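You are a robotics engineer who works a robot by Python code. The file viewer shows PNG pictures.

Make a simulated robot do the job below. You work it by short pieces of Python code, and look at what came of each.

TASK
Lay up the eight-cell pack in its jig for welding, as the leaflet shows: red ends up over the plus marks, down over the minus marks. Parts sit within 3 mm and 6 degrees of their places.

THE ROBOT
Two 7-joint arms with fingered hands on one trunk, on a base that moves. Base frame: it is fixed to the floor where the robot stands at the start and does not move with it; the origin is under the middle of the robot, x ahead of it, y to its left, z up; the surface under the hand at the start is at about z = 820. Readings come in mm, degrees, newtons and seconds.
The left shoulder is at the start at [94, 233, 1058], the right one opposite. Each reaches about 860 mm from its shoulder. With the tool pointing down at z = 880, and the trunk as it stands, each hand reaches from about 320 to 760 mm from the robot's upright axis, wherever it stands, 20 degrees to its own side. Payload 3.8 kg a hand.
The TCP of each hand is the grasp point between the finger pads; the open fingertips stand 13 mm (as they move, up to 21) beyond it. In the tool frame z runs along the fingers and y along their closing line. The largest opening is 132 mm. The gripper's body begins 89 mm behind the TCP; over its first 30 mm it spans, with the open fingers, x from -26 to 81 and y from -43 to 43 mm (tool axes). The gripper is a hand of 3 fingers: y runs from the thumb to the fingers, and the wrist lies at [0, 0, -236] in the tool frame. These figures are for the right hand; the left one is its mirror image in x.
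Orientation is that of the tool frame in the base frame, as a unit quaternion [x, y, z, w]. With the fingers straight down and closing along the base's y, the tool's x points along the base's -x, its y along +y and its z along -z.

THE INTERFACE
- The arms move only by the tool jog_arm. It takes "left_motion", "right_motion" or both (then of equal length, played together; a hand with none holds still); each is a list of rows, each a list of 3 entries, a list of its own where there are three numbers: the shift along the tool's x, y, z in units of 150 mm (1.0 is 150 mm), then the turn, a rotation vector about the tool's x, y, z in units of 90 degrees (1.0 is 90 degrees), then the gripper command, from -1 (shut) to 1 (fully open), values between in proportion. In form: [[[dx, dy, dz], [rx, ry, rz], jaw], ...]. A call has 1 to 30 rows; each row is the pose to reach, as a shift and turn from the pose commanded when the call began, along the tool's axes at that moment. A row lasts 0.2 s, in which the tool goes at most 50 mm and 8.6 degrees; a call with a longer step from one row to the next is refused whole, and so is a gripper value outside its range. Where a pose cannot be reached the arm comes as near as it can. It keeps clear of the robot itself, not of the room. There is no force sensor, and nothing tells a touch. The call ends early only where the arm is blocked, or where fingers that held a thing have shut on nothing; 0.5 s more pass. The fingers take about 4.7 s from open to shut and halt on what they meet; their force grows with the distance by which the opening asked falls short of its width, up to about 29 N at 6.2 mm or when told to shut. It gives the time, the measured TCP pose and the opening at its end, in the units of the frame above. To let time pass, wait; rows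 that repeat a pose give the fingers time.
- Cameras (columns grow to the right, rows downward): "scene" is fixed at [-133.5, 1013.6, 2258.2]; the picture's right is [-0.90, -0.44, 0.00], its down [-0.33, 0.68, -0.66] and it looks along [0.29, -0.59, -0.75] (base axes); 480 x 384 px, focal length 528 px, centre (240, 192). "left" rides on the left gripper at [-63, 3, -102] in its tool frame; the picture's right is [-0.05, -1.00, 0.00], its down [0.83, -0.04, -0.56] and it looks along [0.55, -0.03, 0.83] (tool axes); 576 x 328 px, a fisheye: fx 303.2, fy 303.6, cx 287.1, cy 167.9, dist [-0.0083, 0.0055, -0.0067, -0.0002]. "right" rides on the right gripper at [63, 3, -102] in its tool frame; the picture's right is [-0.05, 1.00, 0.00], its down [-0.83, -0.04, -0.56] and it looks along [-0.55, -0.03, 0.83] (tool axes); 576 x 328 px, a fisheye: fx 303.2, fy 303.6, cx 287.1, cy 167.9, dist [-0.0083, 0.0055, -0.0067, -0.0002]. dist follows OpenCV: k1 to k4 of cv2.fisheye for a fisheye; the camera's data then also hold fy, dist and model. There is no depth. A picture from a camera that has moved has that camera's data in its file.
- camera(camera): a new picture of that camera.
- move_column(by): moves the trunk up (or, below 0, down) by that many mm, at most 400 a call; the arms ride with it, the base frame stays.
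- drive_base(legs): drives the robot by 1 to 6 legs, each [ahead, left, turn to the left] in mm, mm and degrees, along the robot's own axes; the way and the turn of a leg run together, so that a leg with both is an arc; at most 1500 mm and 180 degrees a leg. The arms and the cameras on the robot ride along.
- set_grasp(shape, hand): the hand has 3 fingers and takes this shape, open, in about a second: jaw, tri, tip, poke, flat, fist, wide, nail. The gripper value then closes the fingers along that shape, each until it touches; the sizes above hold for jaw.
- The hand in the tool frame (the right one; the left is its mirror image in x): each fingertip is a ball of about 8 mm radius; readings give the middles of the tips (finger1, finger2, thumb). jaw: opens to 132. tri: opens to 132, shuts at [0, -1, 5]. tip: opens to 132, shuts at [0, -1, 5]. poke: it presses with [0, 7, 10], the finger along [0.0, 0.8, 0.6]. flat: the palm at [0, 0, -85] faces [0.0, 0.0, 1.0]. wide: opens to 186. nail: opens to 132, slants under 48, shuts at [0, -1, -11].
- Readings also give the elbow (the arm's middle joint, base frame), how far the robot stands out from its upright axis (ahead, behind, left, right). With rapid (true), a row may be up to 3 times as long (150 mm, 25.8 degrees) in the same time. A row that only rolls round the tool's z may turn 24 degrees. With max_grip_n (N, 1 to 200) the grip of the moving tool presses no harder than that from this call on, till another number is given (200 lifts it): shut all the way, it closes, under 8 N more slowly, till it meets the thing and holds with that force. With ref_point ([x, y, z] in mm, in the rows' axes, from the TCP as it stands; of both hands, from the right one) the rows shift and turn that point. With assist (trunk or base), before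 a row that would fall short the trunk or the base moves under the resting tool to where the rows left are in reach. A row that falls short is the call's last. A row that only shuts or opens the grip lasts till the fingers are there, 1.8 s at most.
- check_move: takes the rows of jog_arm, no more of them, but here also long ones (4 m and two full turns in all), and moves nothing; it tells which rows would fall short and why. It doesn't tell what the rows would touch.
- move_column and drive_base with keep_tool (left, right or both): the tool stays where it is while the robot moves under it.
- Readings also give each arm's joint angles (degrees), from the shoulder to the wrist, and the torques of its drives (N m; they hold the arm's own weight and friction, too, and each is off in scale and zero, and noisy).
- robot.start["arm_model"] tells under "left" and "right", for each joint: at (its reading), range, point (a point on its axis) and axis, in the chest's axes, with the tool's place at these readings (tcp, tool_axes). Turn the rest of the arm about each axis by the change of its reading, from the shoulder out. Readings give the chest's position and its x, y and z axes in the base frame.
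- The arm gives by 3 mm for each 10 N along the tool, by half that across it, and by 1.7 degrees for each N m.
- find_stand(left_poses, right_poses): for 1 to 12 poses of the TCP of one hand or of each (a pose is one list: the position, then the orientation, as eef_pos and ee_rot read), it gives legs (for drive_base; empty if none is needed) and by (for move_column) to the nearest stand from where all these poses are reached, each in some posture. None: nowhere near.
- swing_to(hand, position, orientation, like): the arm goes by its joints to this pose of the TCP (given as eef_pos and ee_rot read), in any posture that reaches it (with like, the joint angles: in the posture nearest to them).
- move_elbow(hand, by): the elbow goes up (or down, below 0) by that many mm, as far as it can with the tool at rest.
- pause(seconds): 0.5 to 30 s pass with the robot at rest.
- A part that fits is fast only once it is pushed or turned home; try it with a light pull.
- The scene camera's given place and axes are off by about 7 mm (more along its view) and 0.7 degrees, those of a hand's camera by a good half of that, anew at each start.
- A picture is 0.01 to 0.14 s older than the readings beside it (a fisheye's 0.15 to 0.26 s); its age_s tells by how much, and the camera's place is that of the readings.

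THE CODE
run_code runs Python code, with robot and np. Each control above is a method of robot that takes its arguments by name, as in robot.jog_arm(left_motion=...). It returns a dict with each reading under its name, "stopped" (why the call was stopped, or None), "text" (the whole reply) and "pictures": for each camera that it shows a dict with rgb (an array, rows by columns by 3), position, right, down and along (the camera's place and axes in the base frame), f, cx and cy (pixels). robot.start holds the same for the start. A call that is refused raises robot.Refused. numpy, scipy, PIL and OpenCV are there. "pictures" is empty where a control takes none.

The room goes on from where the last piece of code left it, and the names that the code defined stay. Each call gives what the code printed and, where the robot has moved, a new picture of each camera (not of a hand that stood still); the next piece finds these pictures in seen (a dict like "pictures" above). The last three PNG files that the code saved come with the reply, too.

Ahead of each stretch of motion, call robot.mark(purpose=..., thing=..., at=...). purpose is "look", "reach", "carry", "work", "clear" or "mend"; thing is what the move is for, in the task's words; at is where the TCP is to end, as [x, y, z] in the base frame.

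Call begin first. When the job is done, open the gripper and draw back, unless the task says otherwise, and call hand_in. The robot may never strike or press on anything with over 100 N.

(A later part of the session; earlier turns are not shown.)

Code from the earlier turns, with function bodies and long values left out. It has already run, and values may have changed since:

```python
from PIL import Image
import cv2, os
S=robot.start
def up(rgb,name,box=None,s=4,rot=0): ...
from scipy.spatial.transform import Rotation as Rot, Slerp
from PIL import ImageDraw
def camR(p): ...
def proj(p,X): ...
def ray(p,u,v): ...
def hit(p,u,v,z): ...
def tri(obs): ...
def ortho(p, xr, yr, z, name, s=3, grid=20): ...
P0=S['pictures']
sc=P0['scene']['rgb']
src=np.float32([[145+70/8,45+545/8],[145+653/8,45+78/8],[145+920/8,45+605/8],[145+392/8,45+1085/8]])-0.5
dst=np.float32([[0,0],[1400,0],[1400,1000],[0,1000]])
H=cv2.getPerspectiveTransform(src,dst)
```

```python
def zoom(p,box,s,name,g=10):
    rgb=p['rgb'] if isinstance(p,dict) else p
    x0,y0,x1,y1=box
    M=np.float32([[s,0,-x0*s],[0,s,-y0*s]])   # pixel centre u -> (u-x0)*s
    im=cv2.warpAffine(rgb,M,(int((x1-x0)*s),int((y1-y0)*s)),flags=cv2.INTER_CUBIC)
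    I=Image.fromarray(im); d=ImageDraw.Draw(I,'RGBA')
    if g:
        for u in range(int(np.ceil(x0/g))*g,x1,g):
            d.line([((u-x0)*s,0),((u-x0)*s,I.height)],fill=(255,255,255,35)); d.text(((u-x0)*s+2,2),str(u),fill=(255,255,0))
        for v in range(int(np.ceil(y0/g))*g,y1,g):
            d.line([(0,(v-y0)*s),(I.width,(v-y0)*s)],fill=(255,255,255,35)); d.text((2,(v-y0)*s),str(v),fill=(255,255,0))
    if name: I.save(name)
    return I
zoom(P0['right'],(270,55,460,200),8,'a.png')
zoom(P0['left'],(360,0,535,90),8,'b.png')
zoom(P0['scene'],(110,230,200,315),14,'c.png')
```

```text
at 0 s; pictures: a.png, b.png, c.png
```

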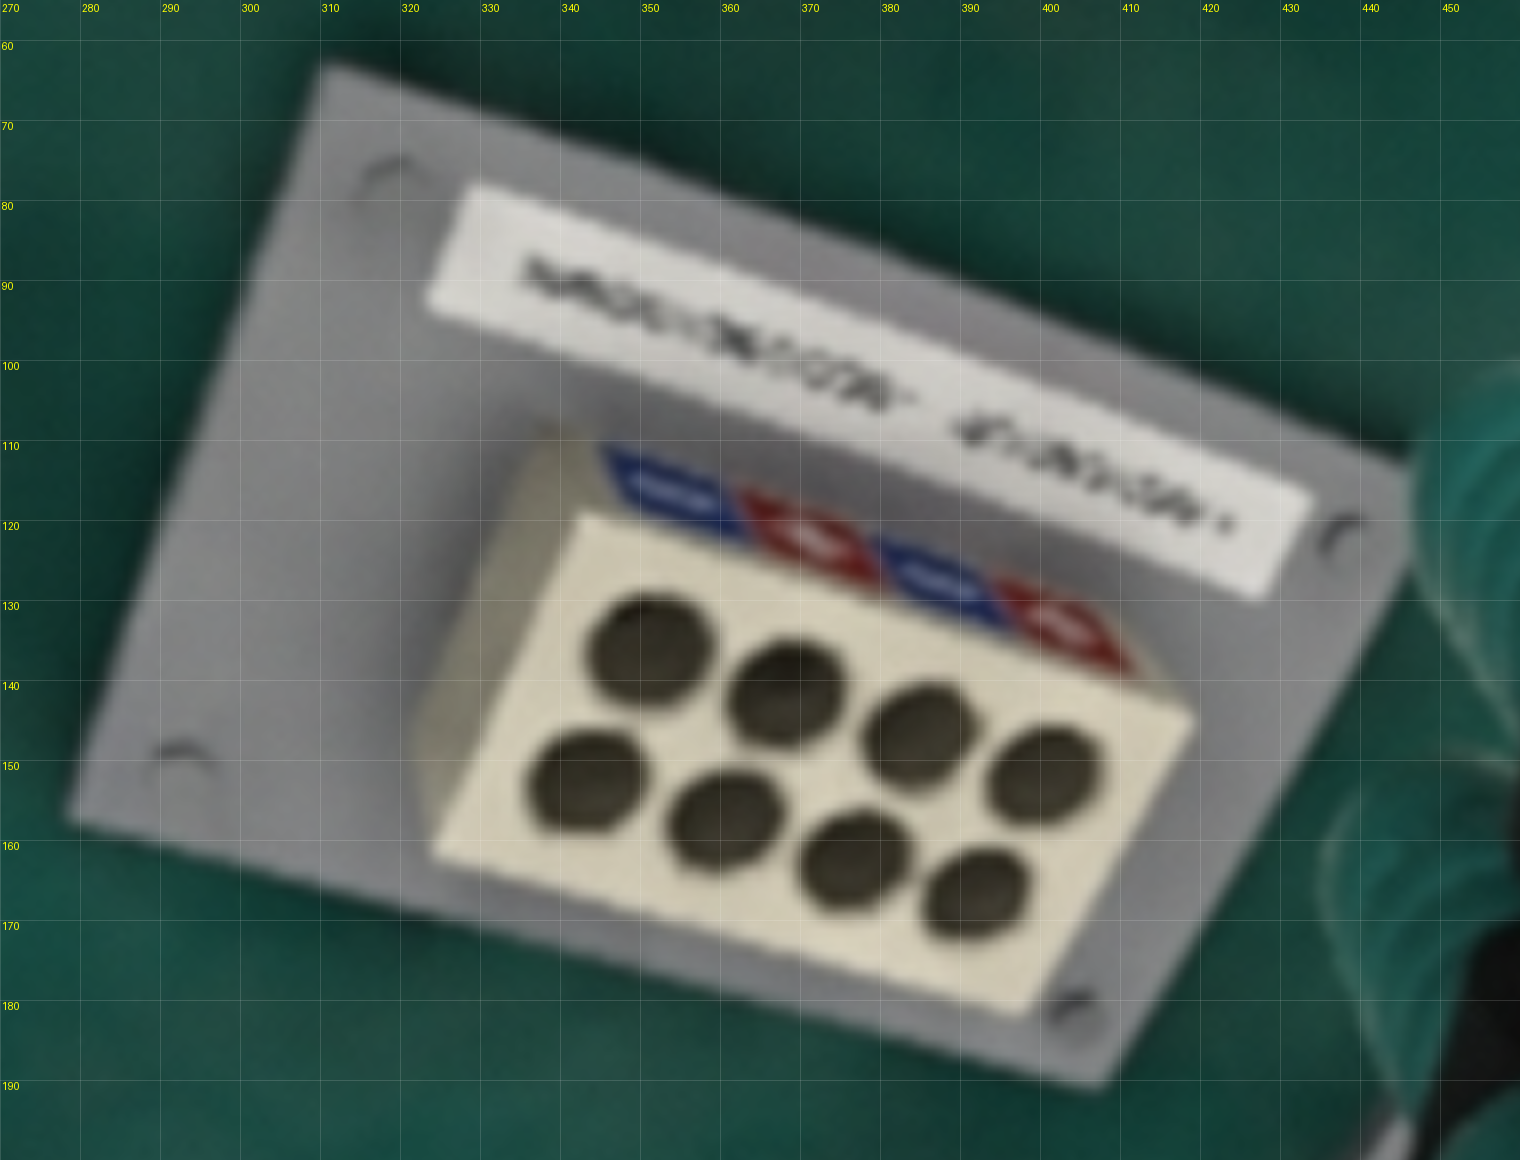

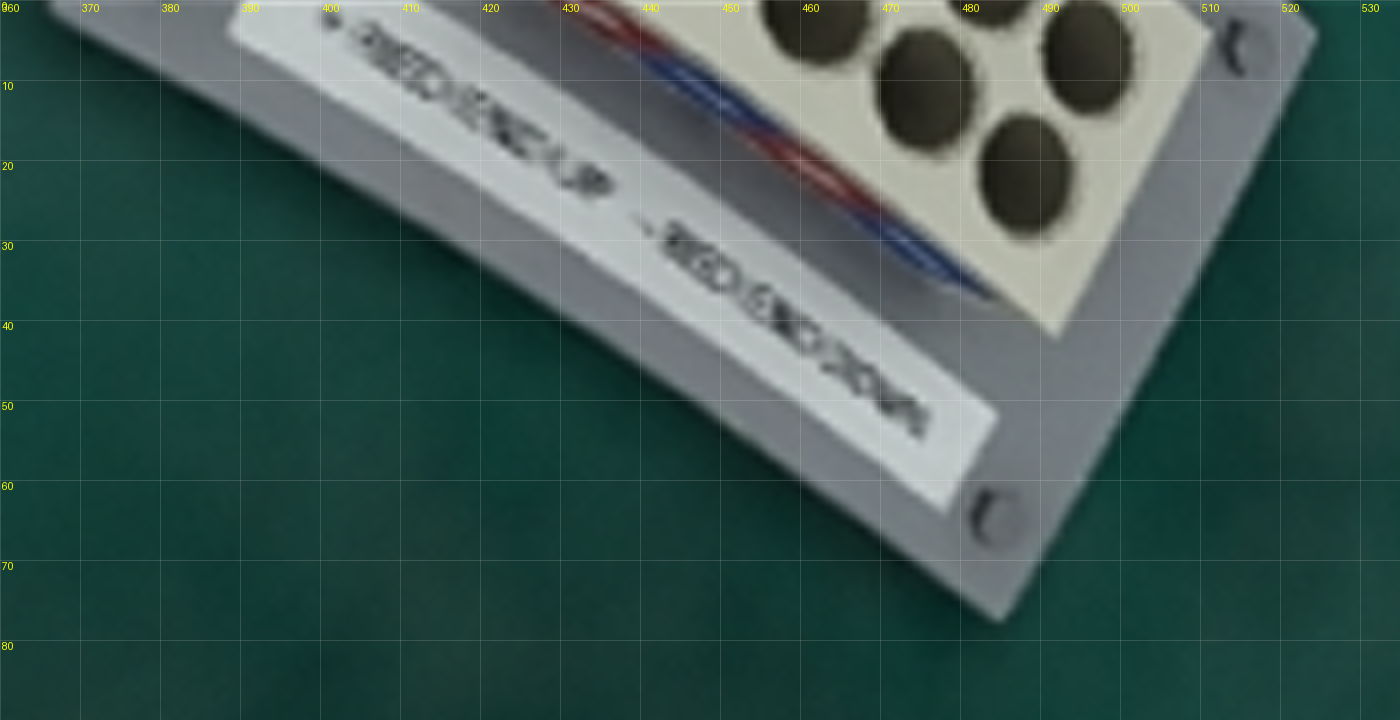

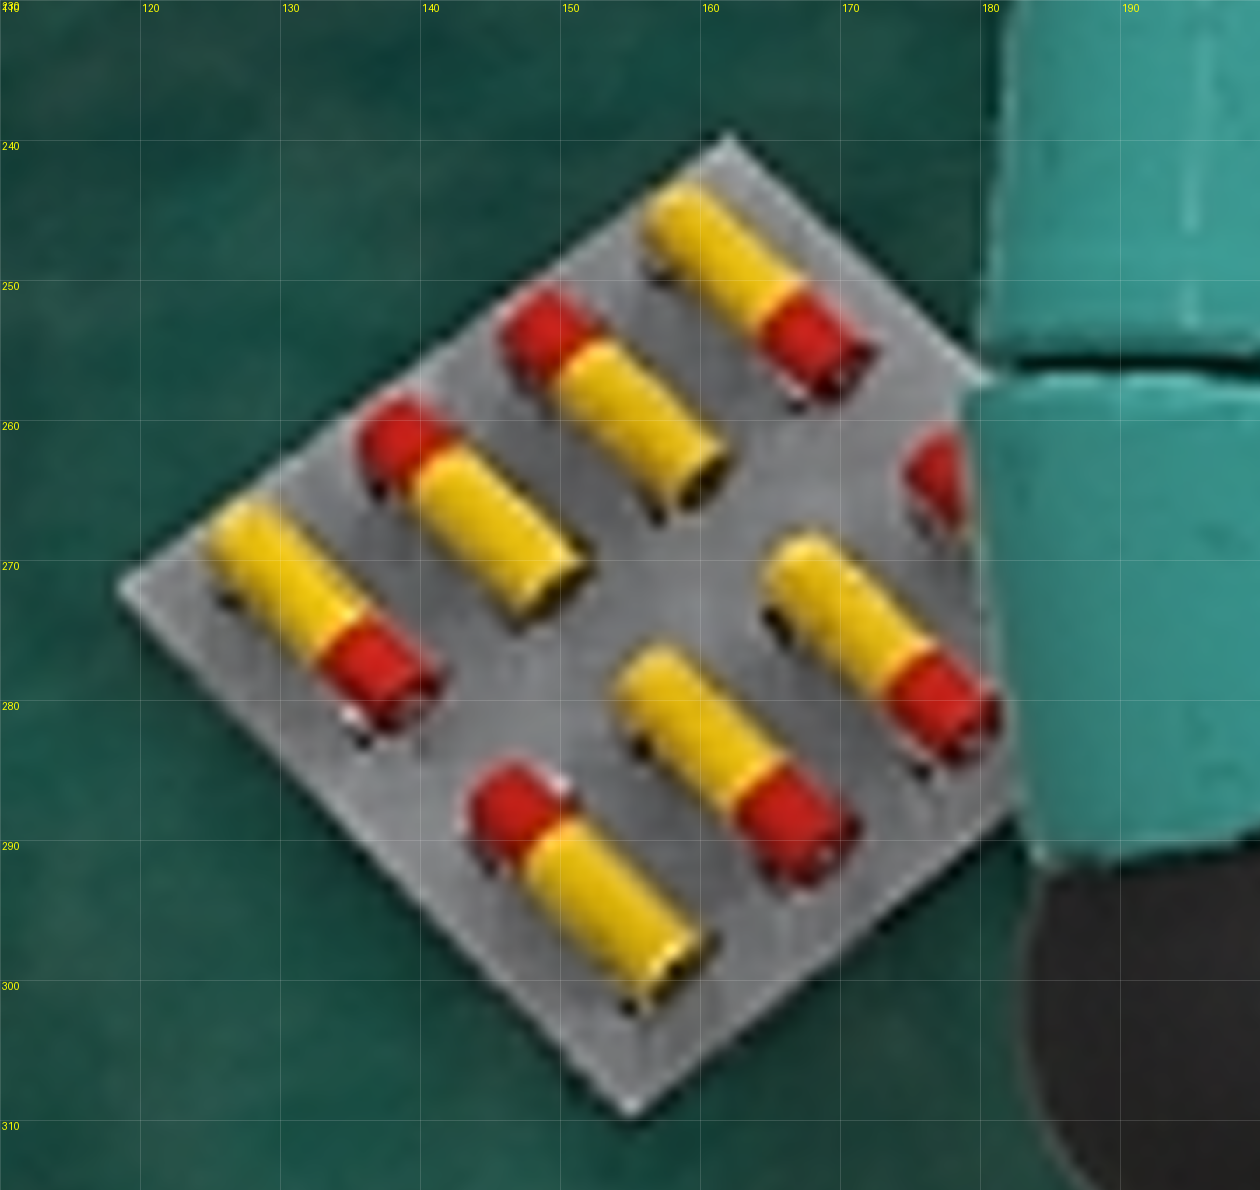

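```python
R0,L0=P0['right'],P0['left']
pairs={'plateFR':((310,62.3),(485.2,78.2)),'plateBR':((278.2,157.8),(524.9,4.2)),
'labFR':((328.7,77.5),(478.2,64.2)),'labBR':((323,93.5),(485,51.7)),'labFL':((434.2,116.7),(388.2,4.2)),
'topFR':((342.5,119),(492.2,42.5)),'topBR':((323.6,162.2),(511.6,4)),
'h4f':((351.2,136.3),(488.2,22.1)),'h4b':((343.5,152.7),(496,6.7)),'h3f':((368.3,141.7),(475.6,11.3))}
for k,(a,b) in pairs.items():
    X,e=tri([(R0,*a),(L0,*b)]);print(k,X.round(1),e)
hr={'4f':(351.2,136.3),'3f':(368.3,141.7),'2f':(384.9,147.2),'1f':(400.5,152),'4b':(343.5,152.7),'3b':(360.7,157.5),'2b':(376.9,162.5),'1b':(392,166.7)}
for k,a in hr.items(): print(k,hit(R0,*a,864).round(1))
```

```text
plateFR [331.2  -7.2 823.5] [array([-2.3,  4.9]), array([-2.9,  3. ])]
plateBR [457.1 -51.3 825.1] [array([-1.3,  3.1]), array([-2.2,  1.6])]
labFR [349.3  14.2 827.2] [array([-2.3,  4.8]), array([-3. ,  3.1])]
labBR [369.2   7.5 827.1] [array([-2.1,  4.5]), array([-2.9,  2.9])]
labFL [401.2 158.1 828.8] [array([-2.3,  4. ]), array([-3.1,  4. ])]
topFR [387.1  26.1 862.7] [array([-2.1,  4.6]), array([-3.1,  2.9])]
topBR [444.2   5.7 861.8] [array([-1.6,  3.9]), array([-2.8,  2.2])]
h4f [410.5  37.7 861.2] [array([-2. ,  4.4]), array([-3.1,  2.9])]
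h4b [432.7  29.7 860.9] [array([-1.9,  4.3]), array([-3.1,  2.7])]
h3f [418.4  59.1 861.3] [array([-2. ,  4.3]), array([-3.2,  3.1])]
4f [403.2  39.2 864. ]
3f [411.   60.4 864. ]
2f [419.3  82.  864. ]
1f [426.8 103.5 864. ]
4b [424.9  31.1 864. ]
3b [432.6  52.8 864. ]
2b [440.8  74.2 864. ]
1b [448.   95.3 864. ]
at 0 s; pictures: none, as the robot has not moved
```

```python
import time
def pose(r,h): return np.array(r[h+'_eef_pos'],float),Rot.from_quat(r[h+'_ee_rot']).as_matrix()
def sph(p,C,r,n=60):
    d=C-p['position'];D=np.linalg.norm(d);d=d/D
    a=np.cross(d,[0.3,0.5,0.8]);a/=np.linalg.norm(a);b=np.cross(d,a)
    t=np.linspace(0,2*np.pi,n);rr=r*np.sqrt(1-(r/D)**2)
    return C-d*r*r/D+rr*(np.outer(np.cos(t),a)+np.outer(np.sin(t),b))
def overlay(p,curves,box,s,name,g=0,col=(255,0,255)):
    I=zoom(p,box,s,None,g);d=ImageDraw.Draw(I)
    for c in curves:
        uv=(proj(p,c)-box[:2])*s
        d.line([tuple(x) for x in uv],fill=col,width=1)
    if name:I.save(name)
    return I
def hcat(ims,name):
    W=sum(i.width for i in ims);Hh=max(i.height for i in ims);O=Image.new('RGB',(W,Hh));x=0
    for i in ims:O.paste(i,(x,0));x+=i.width
    if name:O.save(name)
    return O
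for h,n in(('left','a.png'),('right','b.png')):
    t,R=pose(S,h);p=P0[h]
    print(h,(p['position']-t)@R,(R.T@camR(p)).T.round(4),S[h+'_ee_rot'])
    cs=[sph(p,t+R@np.array(f),8) for f in S[h+'_fingertips']]
    hcat([overlay(p,cs,(20,80,160,270),5.5,None,10),overlay(p,cs,(415,80,555,270),5.5,None,10)],n)
```

```text
left [ -62.50314959    3.67479685 -102.22520315] [[-5.150e-02 -9.987e-01  1.000e-04]
 [ 8.323e-01 -4.290e-02 -5.527e-01]
 [ 5.520e-01 -2.830e-02  8.333e-01]] [-0.001, 1.0, 0.0, -0.001]
right [  63.4    4.5 -102.9] [[-0.051   0.9987  0.    ]
 [-0.8305 -0.0424 -0.5554]
 [-0.5546 -0.0283  0.8316]] [0.0, 1.0, 0.0, 0.0]
at 0 s; pictures: a.png, b.png
```

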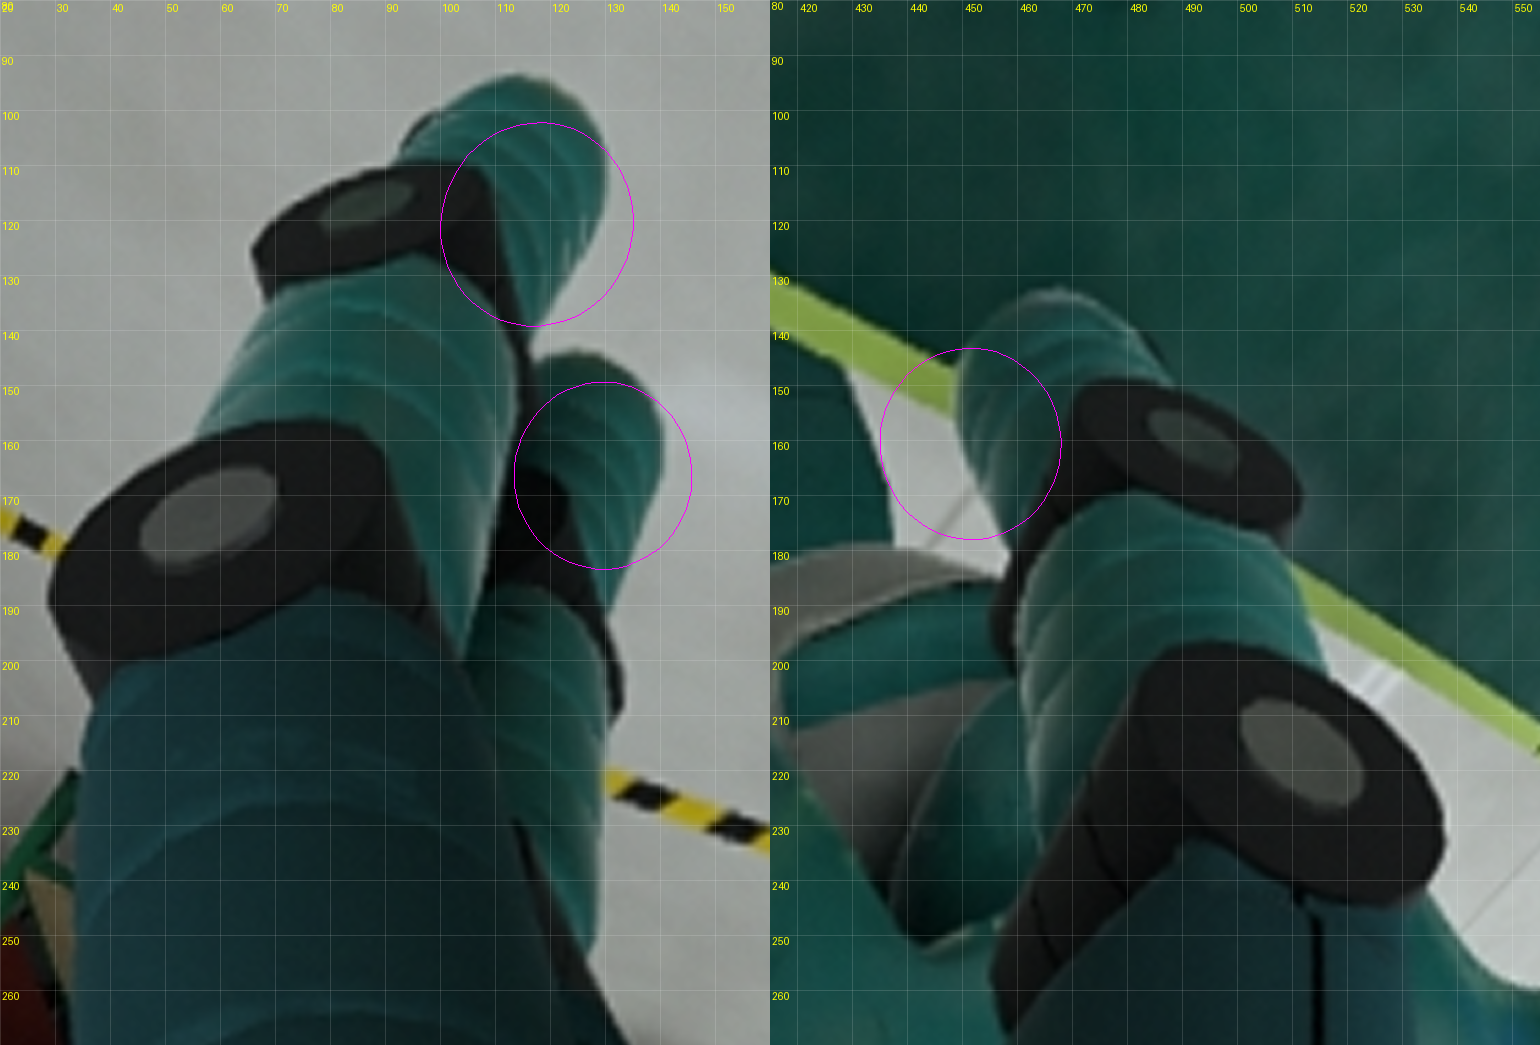

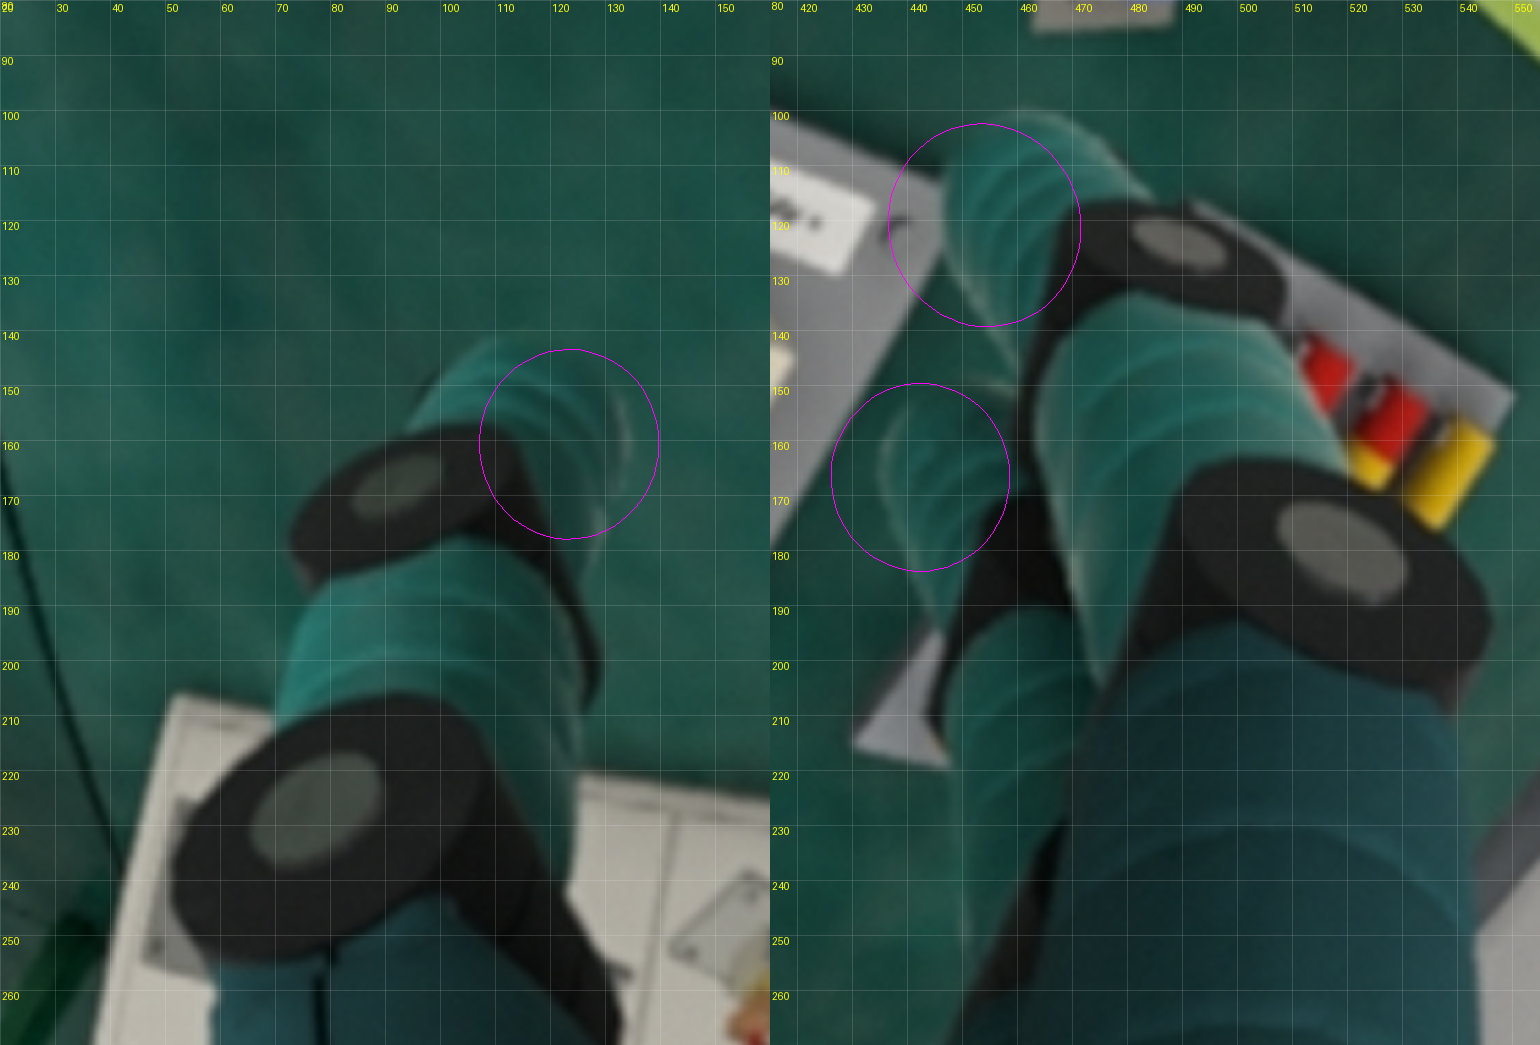

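```python
def Rz(a): return Rot.from_euler('z',a,degrees=True).as_matrix()
def Rax(ax,a): ax=np.array(ax,float); return Rot.from_rotvec(ax/np.linalg.norm(ax)*np.radians(a)).as_matrix()
RD=np.diag([-1.,1,-1])
def down(yaw): return Rz(yaw)@RD
def ang(Ra,Rb): return np.degrees(np.linalg.norm(Rot.from_matrix(Ra.T@Rb).as_rotvec()))
Z=np.array([0,0,1.])
def fk(r,h):
    m=S['arm_model'][h];T=np.eye(4)
    for a0,pt,ax,a in zip(m['at'],m['point'],m['axis'],r[h+'_joint angles']):
        Rj=Rax(ax,a-a0);M=np.eye(4);M[:3,:3]=Rj;M[:3,3]=np.array(pt)-Rj@pt;T=T@M
    C=np.array(r['chest axes']).T
    return C@(T[:3,:3]@m['tcp']+T[:3,3])+r['chest position'],C@T[:3,:3]@np.array(m['tool_axes']).T
CMD={'left':[np.array([347.4,268.6,1081.9]),RD.copy(),132.],'right':[np.array([302.5,-30.8,1066.6]),RD.copy(),132.]}
def dense(start,wps,blend=25):
    # wps: (pos,R,grip[,speed mm/row]) ; returns dense smoothed path with per-sample time cost (rows)
    P=[];Q=[];G=[];V=[];prev=start
    for w in wps:
        p,R,g=np.array(w[0],float),w[1],w[2]; v=w[3] if len(w)>3 else 42
        L=max(np.linalg.norm(p-prev[0]),ang(prev[1],R)*1.5,1);n=int(np.ceil(L))+1
        s=np.linspace(0,1,n)[(1 if P else 0):]
        rv=Rot.from_matrix(prev[1].T@R).as_rotvec()
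        for u in s:
            P.append(prev[0]+(p-prev[0])*u);q=Rot.from_matrix(prev[1]@Rot.from_rotvec(rv*u).as_matrix()).as_quat()
            if Q and q@Q[-1]<0:q=-q
            Q.append(q);G.append(g);V.append(v)
        prev=(p,R,g)
    A=np.hstack([P,Q]);N=len(A);B=A.copy()
    for i in range(N):
        k=min(int(blend),i,N-1-i);B[i]=A[i-k:i+k+1].mean(0)
    P=B[:,:3];Q=Rot.from_quat(B[:,3:])
    dp=np.linalg.norm(np.diff(P,axis=0),axis=1);da=np.degrees((Q[:-1].inv()*Q[1:]).magnitude())
    ds=np.maximum(np.maximum(dp,da*5.1),1e-6)
    vm=ds/np.maximum(np.maximum(dp/np.array(V[1:]),da/8.2),1e-9);vm=np.minimum(vm,45)
    acc=18.;v=vm.copy();pv=0
    for i in range(N-1): v[i]=min(v[i],np.sqrt(pv**2+2*acc*ds[i]));pv=v[i]
    pv=0
    for i in range(N-2,-1,-1): v[i]=min(v[i],np.sqrt(pv**2+2*acc*ds[i]));pv=v[i]
    T=np.r_[0,np.cumsum(ds/v)]
    return P,Q,np.array(G),T
def samp(D,n):
    P,Q,G,T=D;ts=np.linspace(0,T[-1],n+1)[1:];ts[-1]=T[-1];sl=Slerp(T,Q)
    return [(np.array([np.interp(t,T,P[:,k]) for k in range(3)]),sl(t).as_matrix(),G[min(np.searchsorted(T,t),len(G)-1)]) for t in ts]
def torows(c,poses):
    return [[list(map(float,c[1].T@(p-c[0])/150)),list(map(float,Rot.from_matrix(c[1].T@R).as_rotvec()/(np.pi/2))),float(np.clip(2*g/132-1,-1,1))] for p,R,g in poses]
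def plan(left=None,right=None,nmin=1,blend=25,delay={},stretch=True):
    W={h:w for h,w in(('left',left),('right',right)) if w}
    D={h:dense(CMD[h],w,blend) for h,w in W.items()}
    ns={h:max(1,int(np.ceil(D[h][3][-1]))) for h in D}
    n=max(nmin,max(ns[h]+delay.get(h,0) for h in D));out={}
    for h in D:
        d=delay.get(h,0);m=n-d if stretch else ns[h]
        q=[tuple(CMD[h])]*d+samp(D[h],m);out[h]=q+[q[-1]]*(n-len(q))
    return out,n
LOG=[];last=S
def show(r):
    for h in('left','right'):
        t,R=pose(r,h)
        print(h,t,'err',(t-CMD[h][0]).round(1),np.degrees(Rot.from_matrix(R@CMD[h][1].T).as_rotvec()).round(2),'w',r[h+'_grip_width'],r[h+'_fingertips'],'q',r[h+'_joint angles'])
    print('t',r['t'],'stopped',r['stopped'],'chest',r['chest position'])
def go(left=None,right=None,nmin=1,blend=25,delay={},stretch=True,check=False,quiet=False,**kw):
    global last
    out,n=plan(left,right,nmin,blend,delay,stretch)
    if check:
        idx=np.unique(np.linspace(0,n-1,min(n,30)).round().astype(int))
        r=robot.check_move(**{h+'_motion':torows(CMD[h],[out[h][i] for i in idx]) for h in out});print(n,'rows:',r['text']);return r
    k=int(np.ceil(n/30));cuts=np.linspace(0,n,k+1).round().astype(int)
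    for a,b in zip(cuts[:-1],cuts[1:]):
        r=robot.jog_arm(**{h+'_motion':torows(CMD[h],out[h][a:b]) for h in out},**kw)
        for h in out: CMD[h]=list(out[h][b-1])
        last=r
        if r['stopped']:
            print(r['text']);raise RuntimeError('stopped: '+str(r['stopped']))
    if not quiet: show(r)
    return r
def snap(tag,cams=('left','right')):
    o={}
    for c in cams:
        r=robot.camera(camera=c);p=r['pictures'][c];p['cam']=c;p['tag']=tag
        rr=r if 'left_eef_pos' in r else last
        p['read']={k:v for k,v in rr.items() if k not in('pictures','text','arm_model')}
        if c!='scene':p['cmd']=[np.copy(x) for x in CMD[c]]
        o[c]=p
    PIC[tag]=o;return o
PIC={}
o=snap('s0',('left','right','scene'))
print(o['right']['position'],o['left']['position'],robot.camera(camera='left').keys())
YAW=-20.
n_=Rz(YAW)@[1,0,0];l_=Rz(YAW)@[0,1,0]
RP=down(YAW)
RLH=Rax(n_,-45)@down(YAW+90);RRH=Rax(n_,45)@down(YAW)
print(RLH.T.round(2),RRH.T.round(2))
HL=np.array([480,175,960.]);HR=HL+RLH[:,0]*40
for wl,wr in [([(np.array([541,239,980.]),RP,28),(np.array([541,239,842.]),RP,28),(np.array([541,239,900.]),RP,28),(HL,RLH,18),(HL,RLH,18)],
 [(np.array([430,65,990.]),RP,40),(HR+RLH[:,0]*50,RRH,30),(HR+RLH[:,0]*50,RRH,30),(HR+RLH[:,0]*50,RRH,30),(HR,RRH,25)])]:
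    print(robot.check_move(left_motion=torows(CMD['left'],wl),right_motion=torows(CMD['right'],wr))['text'])
```

```text
[ 239.3  -26.5 1169.6] [ 410.1  272.  1184. ] dict_keys(['stopped', 'text', 'taken', 'pictures'])
[[-0.24 -0.66  0.71]
 [-0.94  0.34 -0.  ]
 [-0.24 -0.66 -0.71]] [[-0.94  0.34 -0.  ]
 [ 0.24  0.66  0.71]
 [ 0.24  0.66 -0.71]]
every row is in reach
left fingertips at the last pose, as now bent (base frame): [[413.0, 205.0, 949.0], [407.0, 189.0, 966.0], [550.0, 147.0, 958.0]]
right fingertips at the last pose, as now bent (base frame): [[478.0, 205.0, 1037.0], [501.0, 197.0, 1037.0], [453.0, 101.0, 933.0]]
at 0 s; pictures: scene
```

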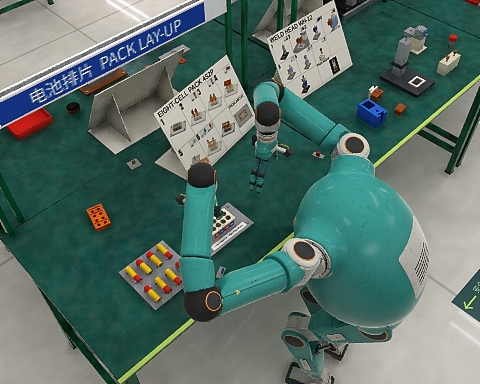

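```python
robot.mark(purpose='reach',thing='first cell',at=[541,239,842])
r=robot.set_grasp(shape='tip',hand='right');last=r
print(r['text'])
```

```text
t: 0.9
left_eef_pos: [347.4, 268.2, 1082.0]
left_ee_rot: [-0.001, 1.0, -0.001, -0.001]
left_grip_width: 131.8
left_shape: jaw
left_fingertips: [[-11.9, 74.3, 5.2], [12.2, 74.1, 6.0], [0.0, -75.3, 4.0]]
left_joint angles: [133.7, 93.6, -55.9, 119.1, -49.9, 115.2, -21.9]
left_joint torques: [7.51, -0.04, 4.65, -2.81, 0.0, 0.01, 0.03]
left_elbow: [229.7, 500.1, 1176.6]
right_eef_pos: [302.7, -31.0, 1066.7]
right_ee_rot: [0.0, 1.0, 0.0, 0.0]
right_grip_width: 132.1
right_shape: tip
right_fingertips: [[12.1, 74.2, 5.0], [-11.6, 73.6, 4.9], [-0.2, -74.9, 4.2]]
right_joint angles: [131.9, 41.9, -42.7, 115.7, 124.1, -114.2, 25.7]
right_joint torques: [11.83, 3.21, 4.45, -2.56, 0.0, -0.02, 0.03]
right_elbow: [395.1, -280.4, 1167.0]
trunk travel left (down, up): [-347.0, 134.0]
robot x, y, heading: [0.7, -1.7, 0.1]
stands out: [470.0, 280.0, 571.0, 350.0]
chest position: [46.9, 0.0, 1045.6]
chest axes: [[0.872, 0.0, -0.4895], [0.0, 1.0, 0.0], [0.4895, 0.0, 0.872]]
at 1 s; pictures: scene
```

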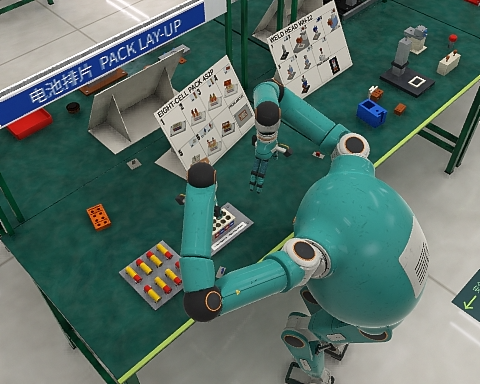

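```python
r=go(left=[([535,242,975],RP,28)],right=[([430,65,985],RP,34)],nmin=16)
o=snap('s1',('left','right','scene'))
for h in('left','right'): print(h,fk(r,h)[0].round(1),o[h]['position'],r['pictures'][h]['position'])
up(o['left']['rgb'],'a.png',None,2.7);up(o['right']['rgb'],'b.png',None,2.7)
```

```text
left [534.8 243.8 977.3] err [-0.2  1.8  2.3] [ 0.02  0.11 -0.15] w 30.1 [[-11.6, 21.7, 4.5], [12.4, 21.3, 4.9], [-0.5, -23.6, 4.3]] q [119.6, 73.4, -64.4, 93.2, -76.6, 105.4, -60.2]
right [428.   65.5 984.5] err [-2.   0.5 -0.5] [-0.11  0.02  0.19] w 33.2 [[11.8, 24.3, 4.9], [-12.1, 24.6, 5.0], [0.1, -25.9, 4.4]] q [136.1, 33.8, -70.2, 90.6, 109.3, -98.8, 19.3]
t 4.5 stopped None chest [46.9, 0.1, 1045.3]
Traceback (most recent call last):
  File "code9", line 4, in <module>
    for h in('left','right'): print(h,fk(r,h)[0].round(1),o[h]['position'],r['pictures'][h]['position'])
                                                                           ~~~~~~~~~~~~~^^^
KeyError: 'left'
at 4 s; pictures: scene, right, left
```

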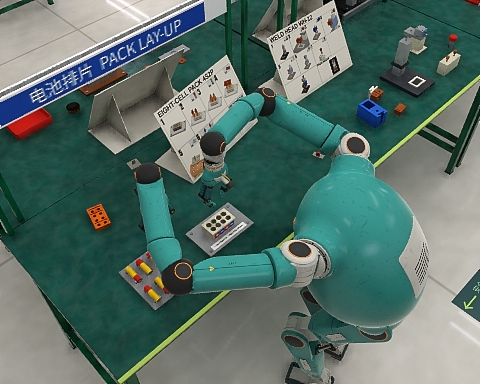

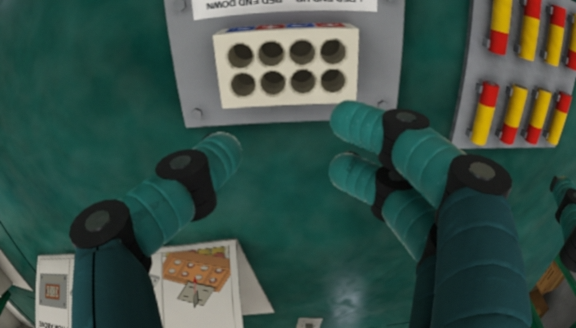

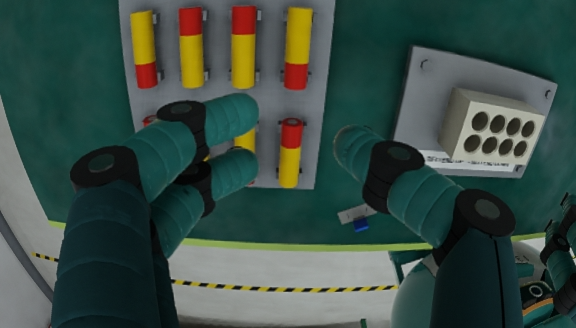

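```python
for h in('left','right'):
    t,R=pose(r,h);print(h,t,fk(r,h)[0].round(1),o[h]['position'],((o[h]['position']-t)@R).round(1),seen[h]['position'],(R.T@camR(o[h])).T.round(4))
up(o['left']['rgb'],'a.png',None,2.7);up(o['right']['rgb'],'b.png',None,2.7)
zoom(o['left'],(115,0,345,195),6,'c.png')
```

```text
left [534.8 243.8 977.3] [534.7 243.1 976. ] [ 596.   226.  1077.5] [ -63.4    4.3 -100.3] [ 596.   226.  1077.5] [[-0.0523 -0.9986 -0.0036]
 [ 0.8299 -0.0415 -0.5565]
 [ 0.5555 -0.032   0.8309]]
right [428.   65.5 984.5] [428.4  66.1 984.3] [ 370.5   92.2 1087.6] [  63.1    5.4 -103.1] [ 370.5   92.2 1087.6] [[-0.0528  0.9986  0.0034]
 [-0.8293 -0.0419 -0.5572]
 [-0.5563 -0.0322  0.8304]]
at 4 s; pictures: a.png, b.png, c.png
```

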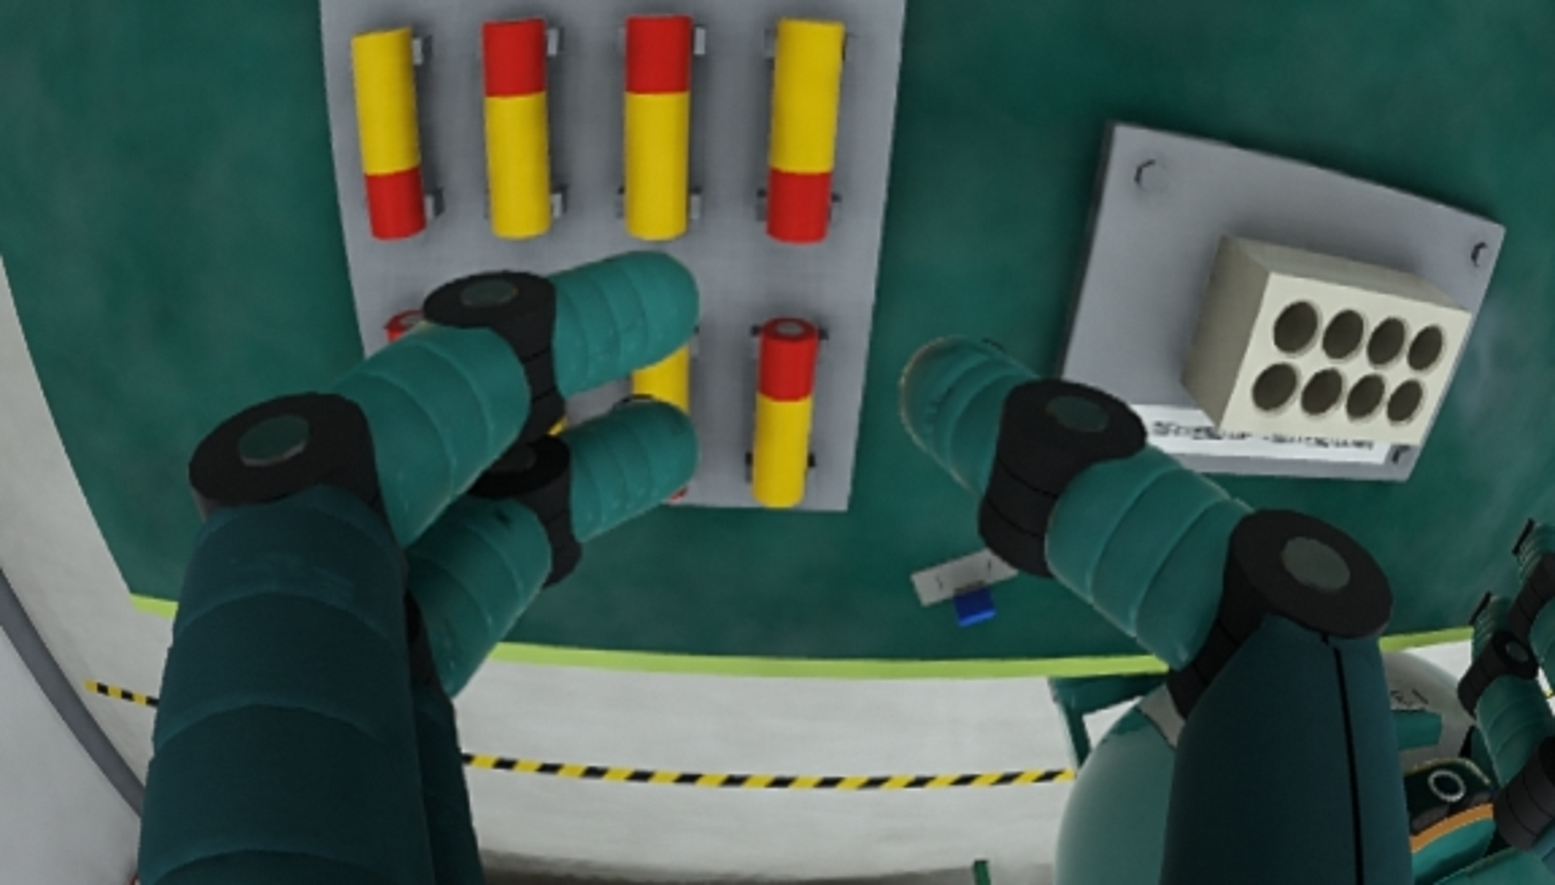

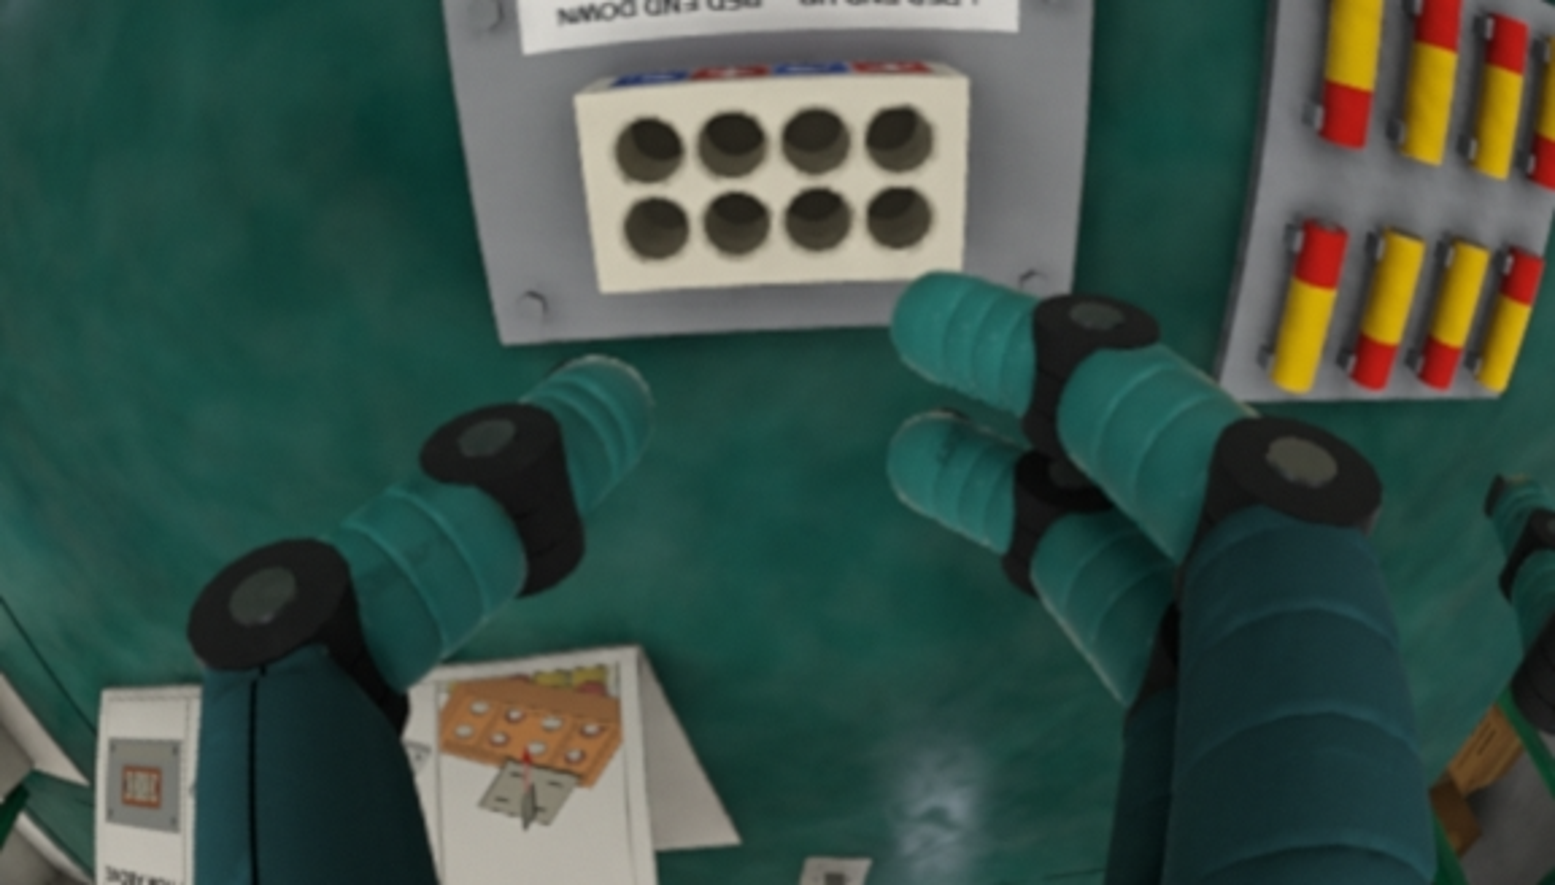

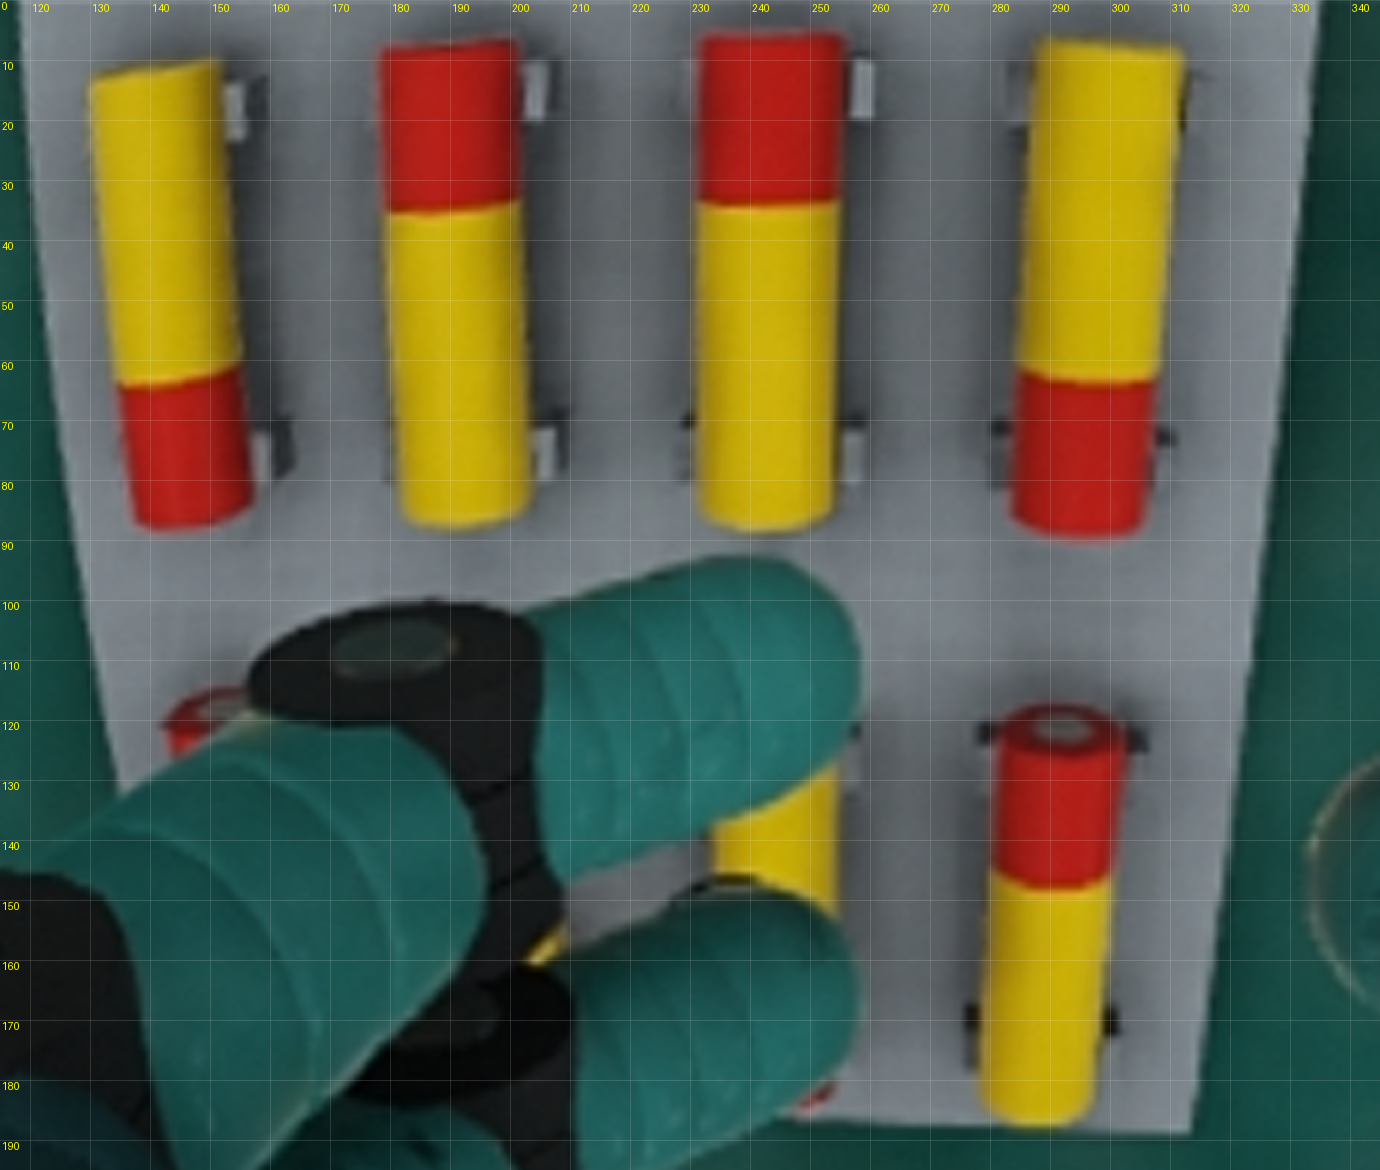

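```python
from scipy.optimize import least_squares
from scipy.ndimage import map_coordinates, gaussian_filter1d
def orth(M): u,s,v=np.linalg.svd(M);return u@v
Rr=orth(np.array([[-0.051,0.9987,0],[-0.8305,-0.0424,-0.5554],[-0.5546,-0.0283,0.8316]]).T)
Rl=orth(np.array([[-0.051,-0.9987,0],[0.8305,-0.0424,-0.5554],[0.5546,-0.0283,0.8316]]).T)
NOM={'right':(np.array([63,3.3,-102.2]),Rr),'left':(np.array([-63,3.3,-102.2]),Rl)}
def toolpose(p,wc=1.0):
    h=p['cam'];r=p['read'];t1,R1=pose(r,h);t3,R3=fk(r,h);R3=orth(R3)
    R2=orth(camR(p))@NOM[h][1].T
    R=orth(R1+R2+R3+wc*p['cmd'][1]);t2=p['position']-R@NOM[h][0]
    return (t1+t2+1.5*t3+wc*p['cmd'][0])/(3.5+wc),R
PAR={'mleft':np.zeros(6),'mright':np.zeros(6),'jig':np.array([432.,66,861,-20]),'blk':np.array([53.,30]),'plate':np.array([100.,68,-36,0,0]),'hr':np.array([10.]),'pitch':np.array([23.])}
def rv(x): return Rot.from_rotvec(np.radians(x)).as_matrix()
def tool(p,P=None):
    P=P or PAR
    if 'tp' not in p: p['tp']=toolpose(p)
    t,R=p['tp'];d=P.get('d_'+p['tag']+p['cam'])
    if d is not None: t=t+d[:3];R=rv(d[3:])@R
    return t,R
def cal(p,P=None,frame='base'):
    P=P or PAR;h=p['cam']
    if h=='scene':
        m=P.get('mscene',np.zeros(6));C=orth(camR(p))@rv(m[3:]);pos=p['position']+m[:3]
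    else:
        t,R=tool(p,P) if frame=='base' else (np.zeros(3),np.eye(3))
        m=P['m'+h];pos=t+R@(NOM[h][0]+m[:3]);C=R@NOM[h][1]@rv(m[3:])
    q=dict(p);q.update(position=pos,right=C[:,0],down=C[:,1],along=C[:,2]);return q
def J(P,x): return np.asarray(x,float)@Rz(P['jig'][3]).T+P['jig'][:3]
def hole(c,r_,P=None,z=0):
    P=P or PAR;s=P['pitch'][0];return J(P,[(0.5 if r_=='b' else -0.5)*s,(2.5-c)*s,z])
def solve(keys,fun,prior={},loss='soft_l1',verbose=True):
    x0=np.concatenate([PAR[k] for k in keys]);sz=np.cumsum([0]+[len(PAR[k]) for k in keys])
    def unpack(x):
        P=dict(PAR)
        for i,k in enumerate(keys):P[k]=x[sz[i]:sz[i+1]]
        return P
    def f(x):
        P=unpack(x);res=[fun(P)]
        for k in keys:
            if k in prior: res.append((P[k]-prior[k][0])/prior[k][1])
            elif k.startswith('d_'): res.append(P[k]/[.45,.45,.45,.08,.08,.08])
            elif k in('mleft','mright'): res.append(P[k]/[3,3,3,.4,.4,.4])
        return np.concatenate(res)
    s=least_squares(f,x0,loss=loss,f_scale=2.0,diff_step=None,x_scale='jac',max_nfev=40)
    P=unpack(s.x);sd=np.sqrt(np.diag(np.linalg.pinv(s.jac.T@s.jac)))
    for i,k in enumerate(keys):
        PAR[k]=P[k].copy()
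        if verbose: print(k,P[k].round(2),'+-',sd[sz[i]:sz[i+1]].round(2))
    return s
def blk(sx,sy): return lambda P:J(P,[sx*P['blk'][1],sy*P['blk'][0],0])
def plt_(sx,sy): return lambda P:J(P,[sx*P['plate'][1]+P['plate'][3],sy*P['plate'][0]+P['plate'][4],P['plate'][2]])
def hl(c,r_): return lambda P:hole(c,r_,P)
k=lambda u,v:((u+.5)/2.7-.5,(v+.5)/2.7-.5)
PTS={('s0','right'):[(plt_(-1,-1),(310,62.3)),(plt_(1,-1),(278.2,157.8)),(plt_(1,1),(408,191.8)),(blk(-1,-1),(342.5,119)),(blk(1,-1),(323.6,162.2)),(blk(-1,1),(419.6,144.2)),(blk(1,1),(398,182.3))]+[(hl(int(a[0]),a[1]),b) for a,b in hr.items()],
('s0','left'):[(plt_(-1,-1),(485.2,78.2)),(plt_(1,-1),(524.9,4.2)),(blk(-1,-1),(492.2,42.5)),(blk(1,-1),(511.6,4)),(hl(4,'f'),(488.2,22.1)),(hl(4,'b'),(496,6.7)),(hl(3,'f'),(475.6,11.3))],
('s1','left'):[(plt_(1,1),k(1115,122)),(plt_(1,-1),k(1505,228)),(plt_(-1,-1),k(1407,480)),(blk(1,1),k(1272,272)),(blk(1,-1),k(1470,311)),(blk(-1,-1),k(1421,444)),(blk(-1,1),k(1219,432)),(hl(1,'b'),k(1296,328)),(hl(4,'b'),k(1427,347)),(hl(1,'f'),k(1274,387)),(hl(4,'f'),k(1405,401))],
('s1','right'):[(plt_(1,-1),k(501,345)),(blk(-1,-1),k(575,95)),(blk(-1,1),k(968,76)),(blk(1,-1),k(601,293)),(hl(4,'f'),k(649,150)),(hl(1,'f'),k(899,138)),(hl(4,'b'),k(657,228)),(hl(1,'b'),k(899,217))]}
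for (t,h) in PTS: PAR['d_'+t+h]=np.zeros(6)
def fpts(P):
    return np.concatenate([(proj(cal(PIC[t][h],P),np.array([f(P) for f,_ in L]))-np.array([q for _,q in L])).ravel()/0.4 for (t,h),L in PTS.items()])
s=solve(list(PAR.keys()),fpts)
print((fpts(PAR)*.4).round(1))
```

```text
mleft [ 5.19  3.95  0.37 -0.23  0.37  0.4 ] +- [2.76 2.88 2.31 0.22 0.27 0.24]
mright [-7.48 -0.35 -0.36  0.19  0.12  0.31] +- [3.03 2.01 2.31 0.25 0.21 0.26]
jig [429.98  65.8  868.53 -20.23] +- [2.44 2.19 2.75 0.27]
blk [52.21 29.27] +- [0.39 0.24]
plate [ 1.0045e+02  6.5080e+01 -3.4310e+01 -5.0700e+00  4.0000e-02] +- [0.68 0.45 0.54 0.27 0.33]
hr [490.3] +- [0.]
pitch [22.53] +- [0.17]
d_s0right [ 0.06  0.21 -0.09  0.02  0.02 -0.02] +- [0.43 0.44 0.44 0.08 0.08 0.08]
d_s0left [-0.25 -0.12  0.04 -0.02  0.03 -0.06] +- [0.45 0.43 0.44 0.07 0.08 0.08]
d_s1left [ 0.21  0.13 -0.05 -0.02 -0.02  0.06] +- [0.44 0.43 0.43 0.08 0.08 0.08]
d_s1right [-0.03 -0.22  0.1  -0.01 -0.    0.02] +- [0.43 0.44 0.44 0.08 0.08 0.08]
[ 0.5  0.4 -0.5 -0.4 -0.1 -0.3 -0.3 -0.7  0.1 -0.7 -0.3 -0.2 -0.2 -0.6
 -0.1  0.4  0.2  0.3  0.1  0.   0.   0.2  0.2  0.3  0.   0.4  0.1  0.1
  0.4  0.4 -0.1  0.4  0.   0.1 -0.6 -0.4 -0.4  0.3  0.3 -0.2  0.2  0.3
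  0.4 -0.  -0.2  0.5  0.6 -0.8  0.1 -0.  -0.8 -0.5  0.5  0.1 -1.3 -0.2
 -0.4 -0.7  0.4  0.1 -0.2  0.6  0.9  0.3  0.2  0.1  0.2  0.2 -0.1 -0.4
 -0.2 -0.4  0.1 -0.4 -0.2  0.3  0.2  0.4 -0.1  0.2  0.   0.2]
at 4 s; pictures: none, as the robot has not moved
```

```python
PAR['hr']=np.array([9.7])
P00=dict(PAR);P00['mleft']=np.zeros(6);P00['mright']=np.zeros(6)
for h,n in(('left','a.png'),('right','b.png')):
    p=cal(PIC['s1'][h],P00,'tool')
    cs=[sph(p,np.array(f),8) for f in p['read'][h+'_fingertips']]
    overlay(p,cs,(150,80,440,230),5.5,n,10)
zoom(PIC['s1']['right'],(205,15,365,115),10,'c.png')
```

```text
at 4 s; pictures: a.png, b.png, c.png
```

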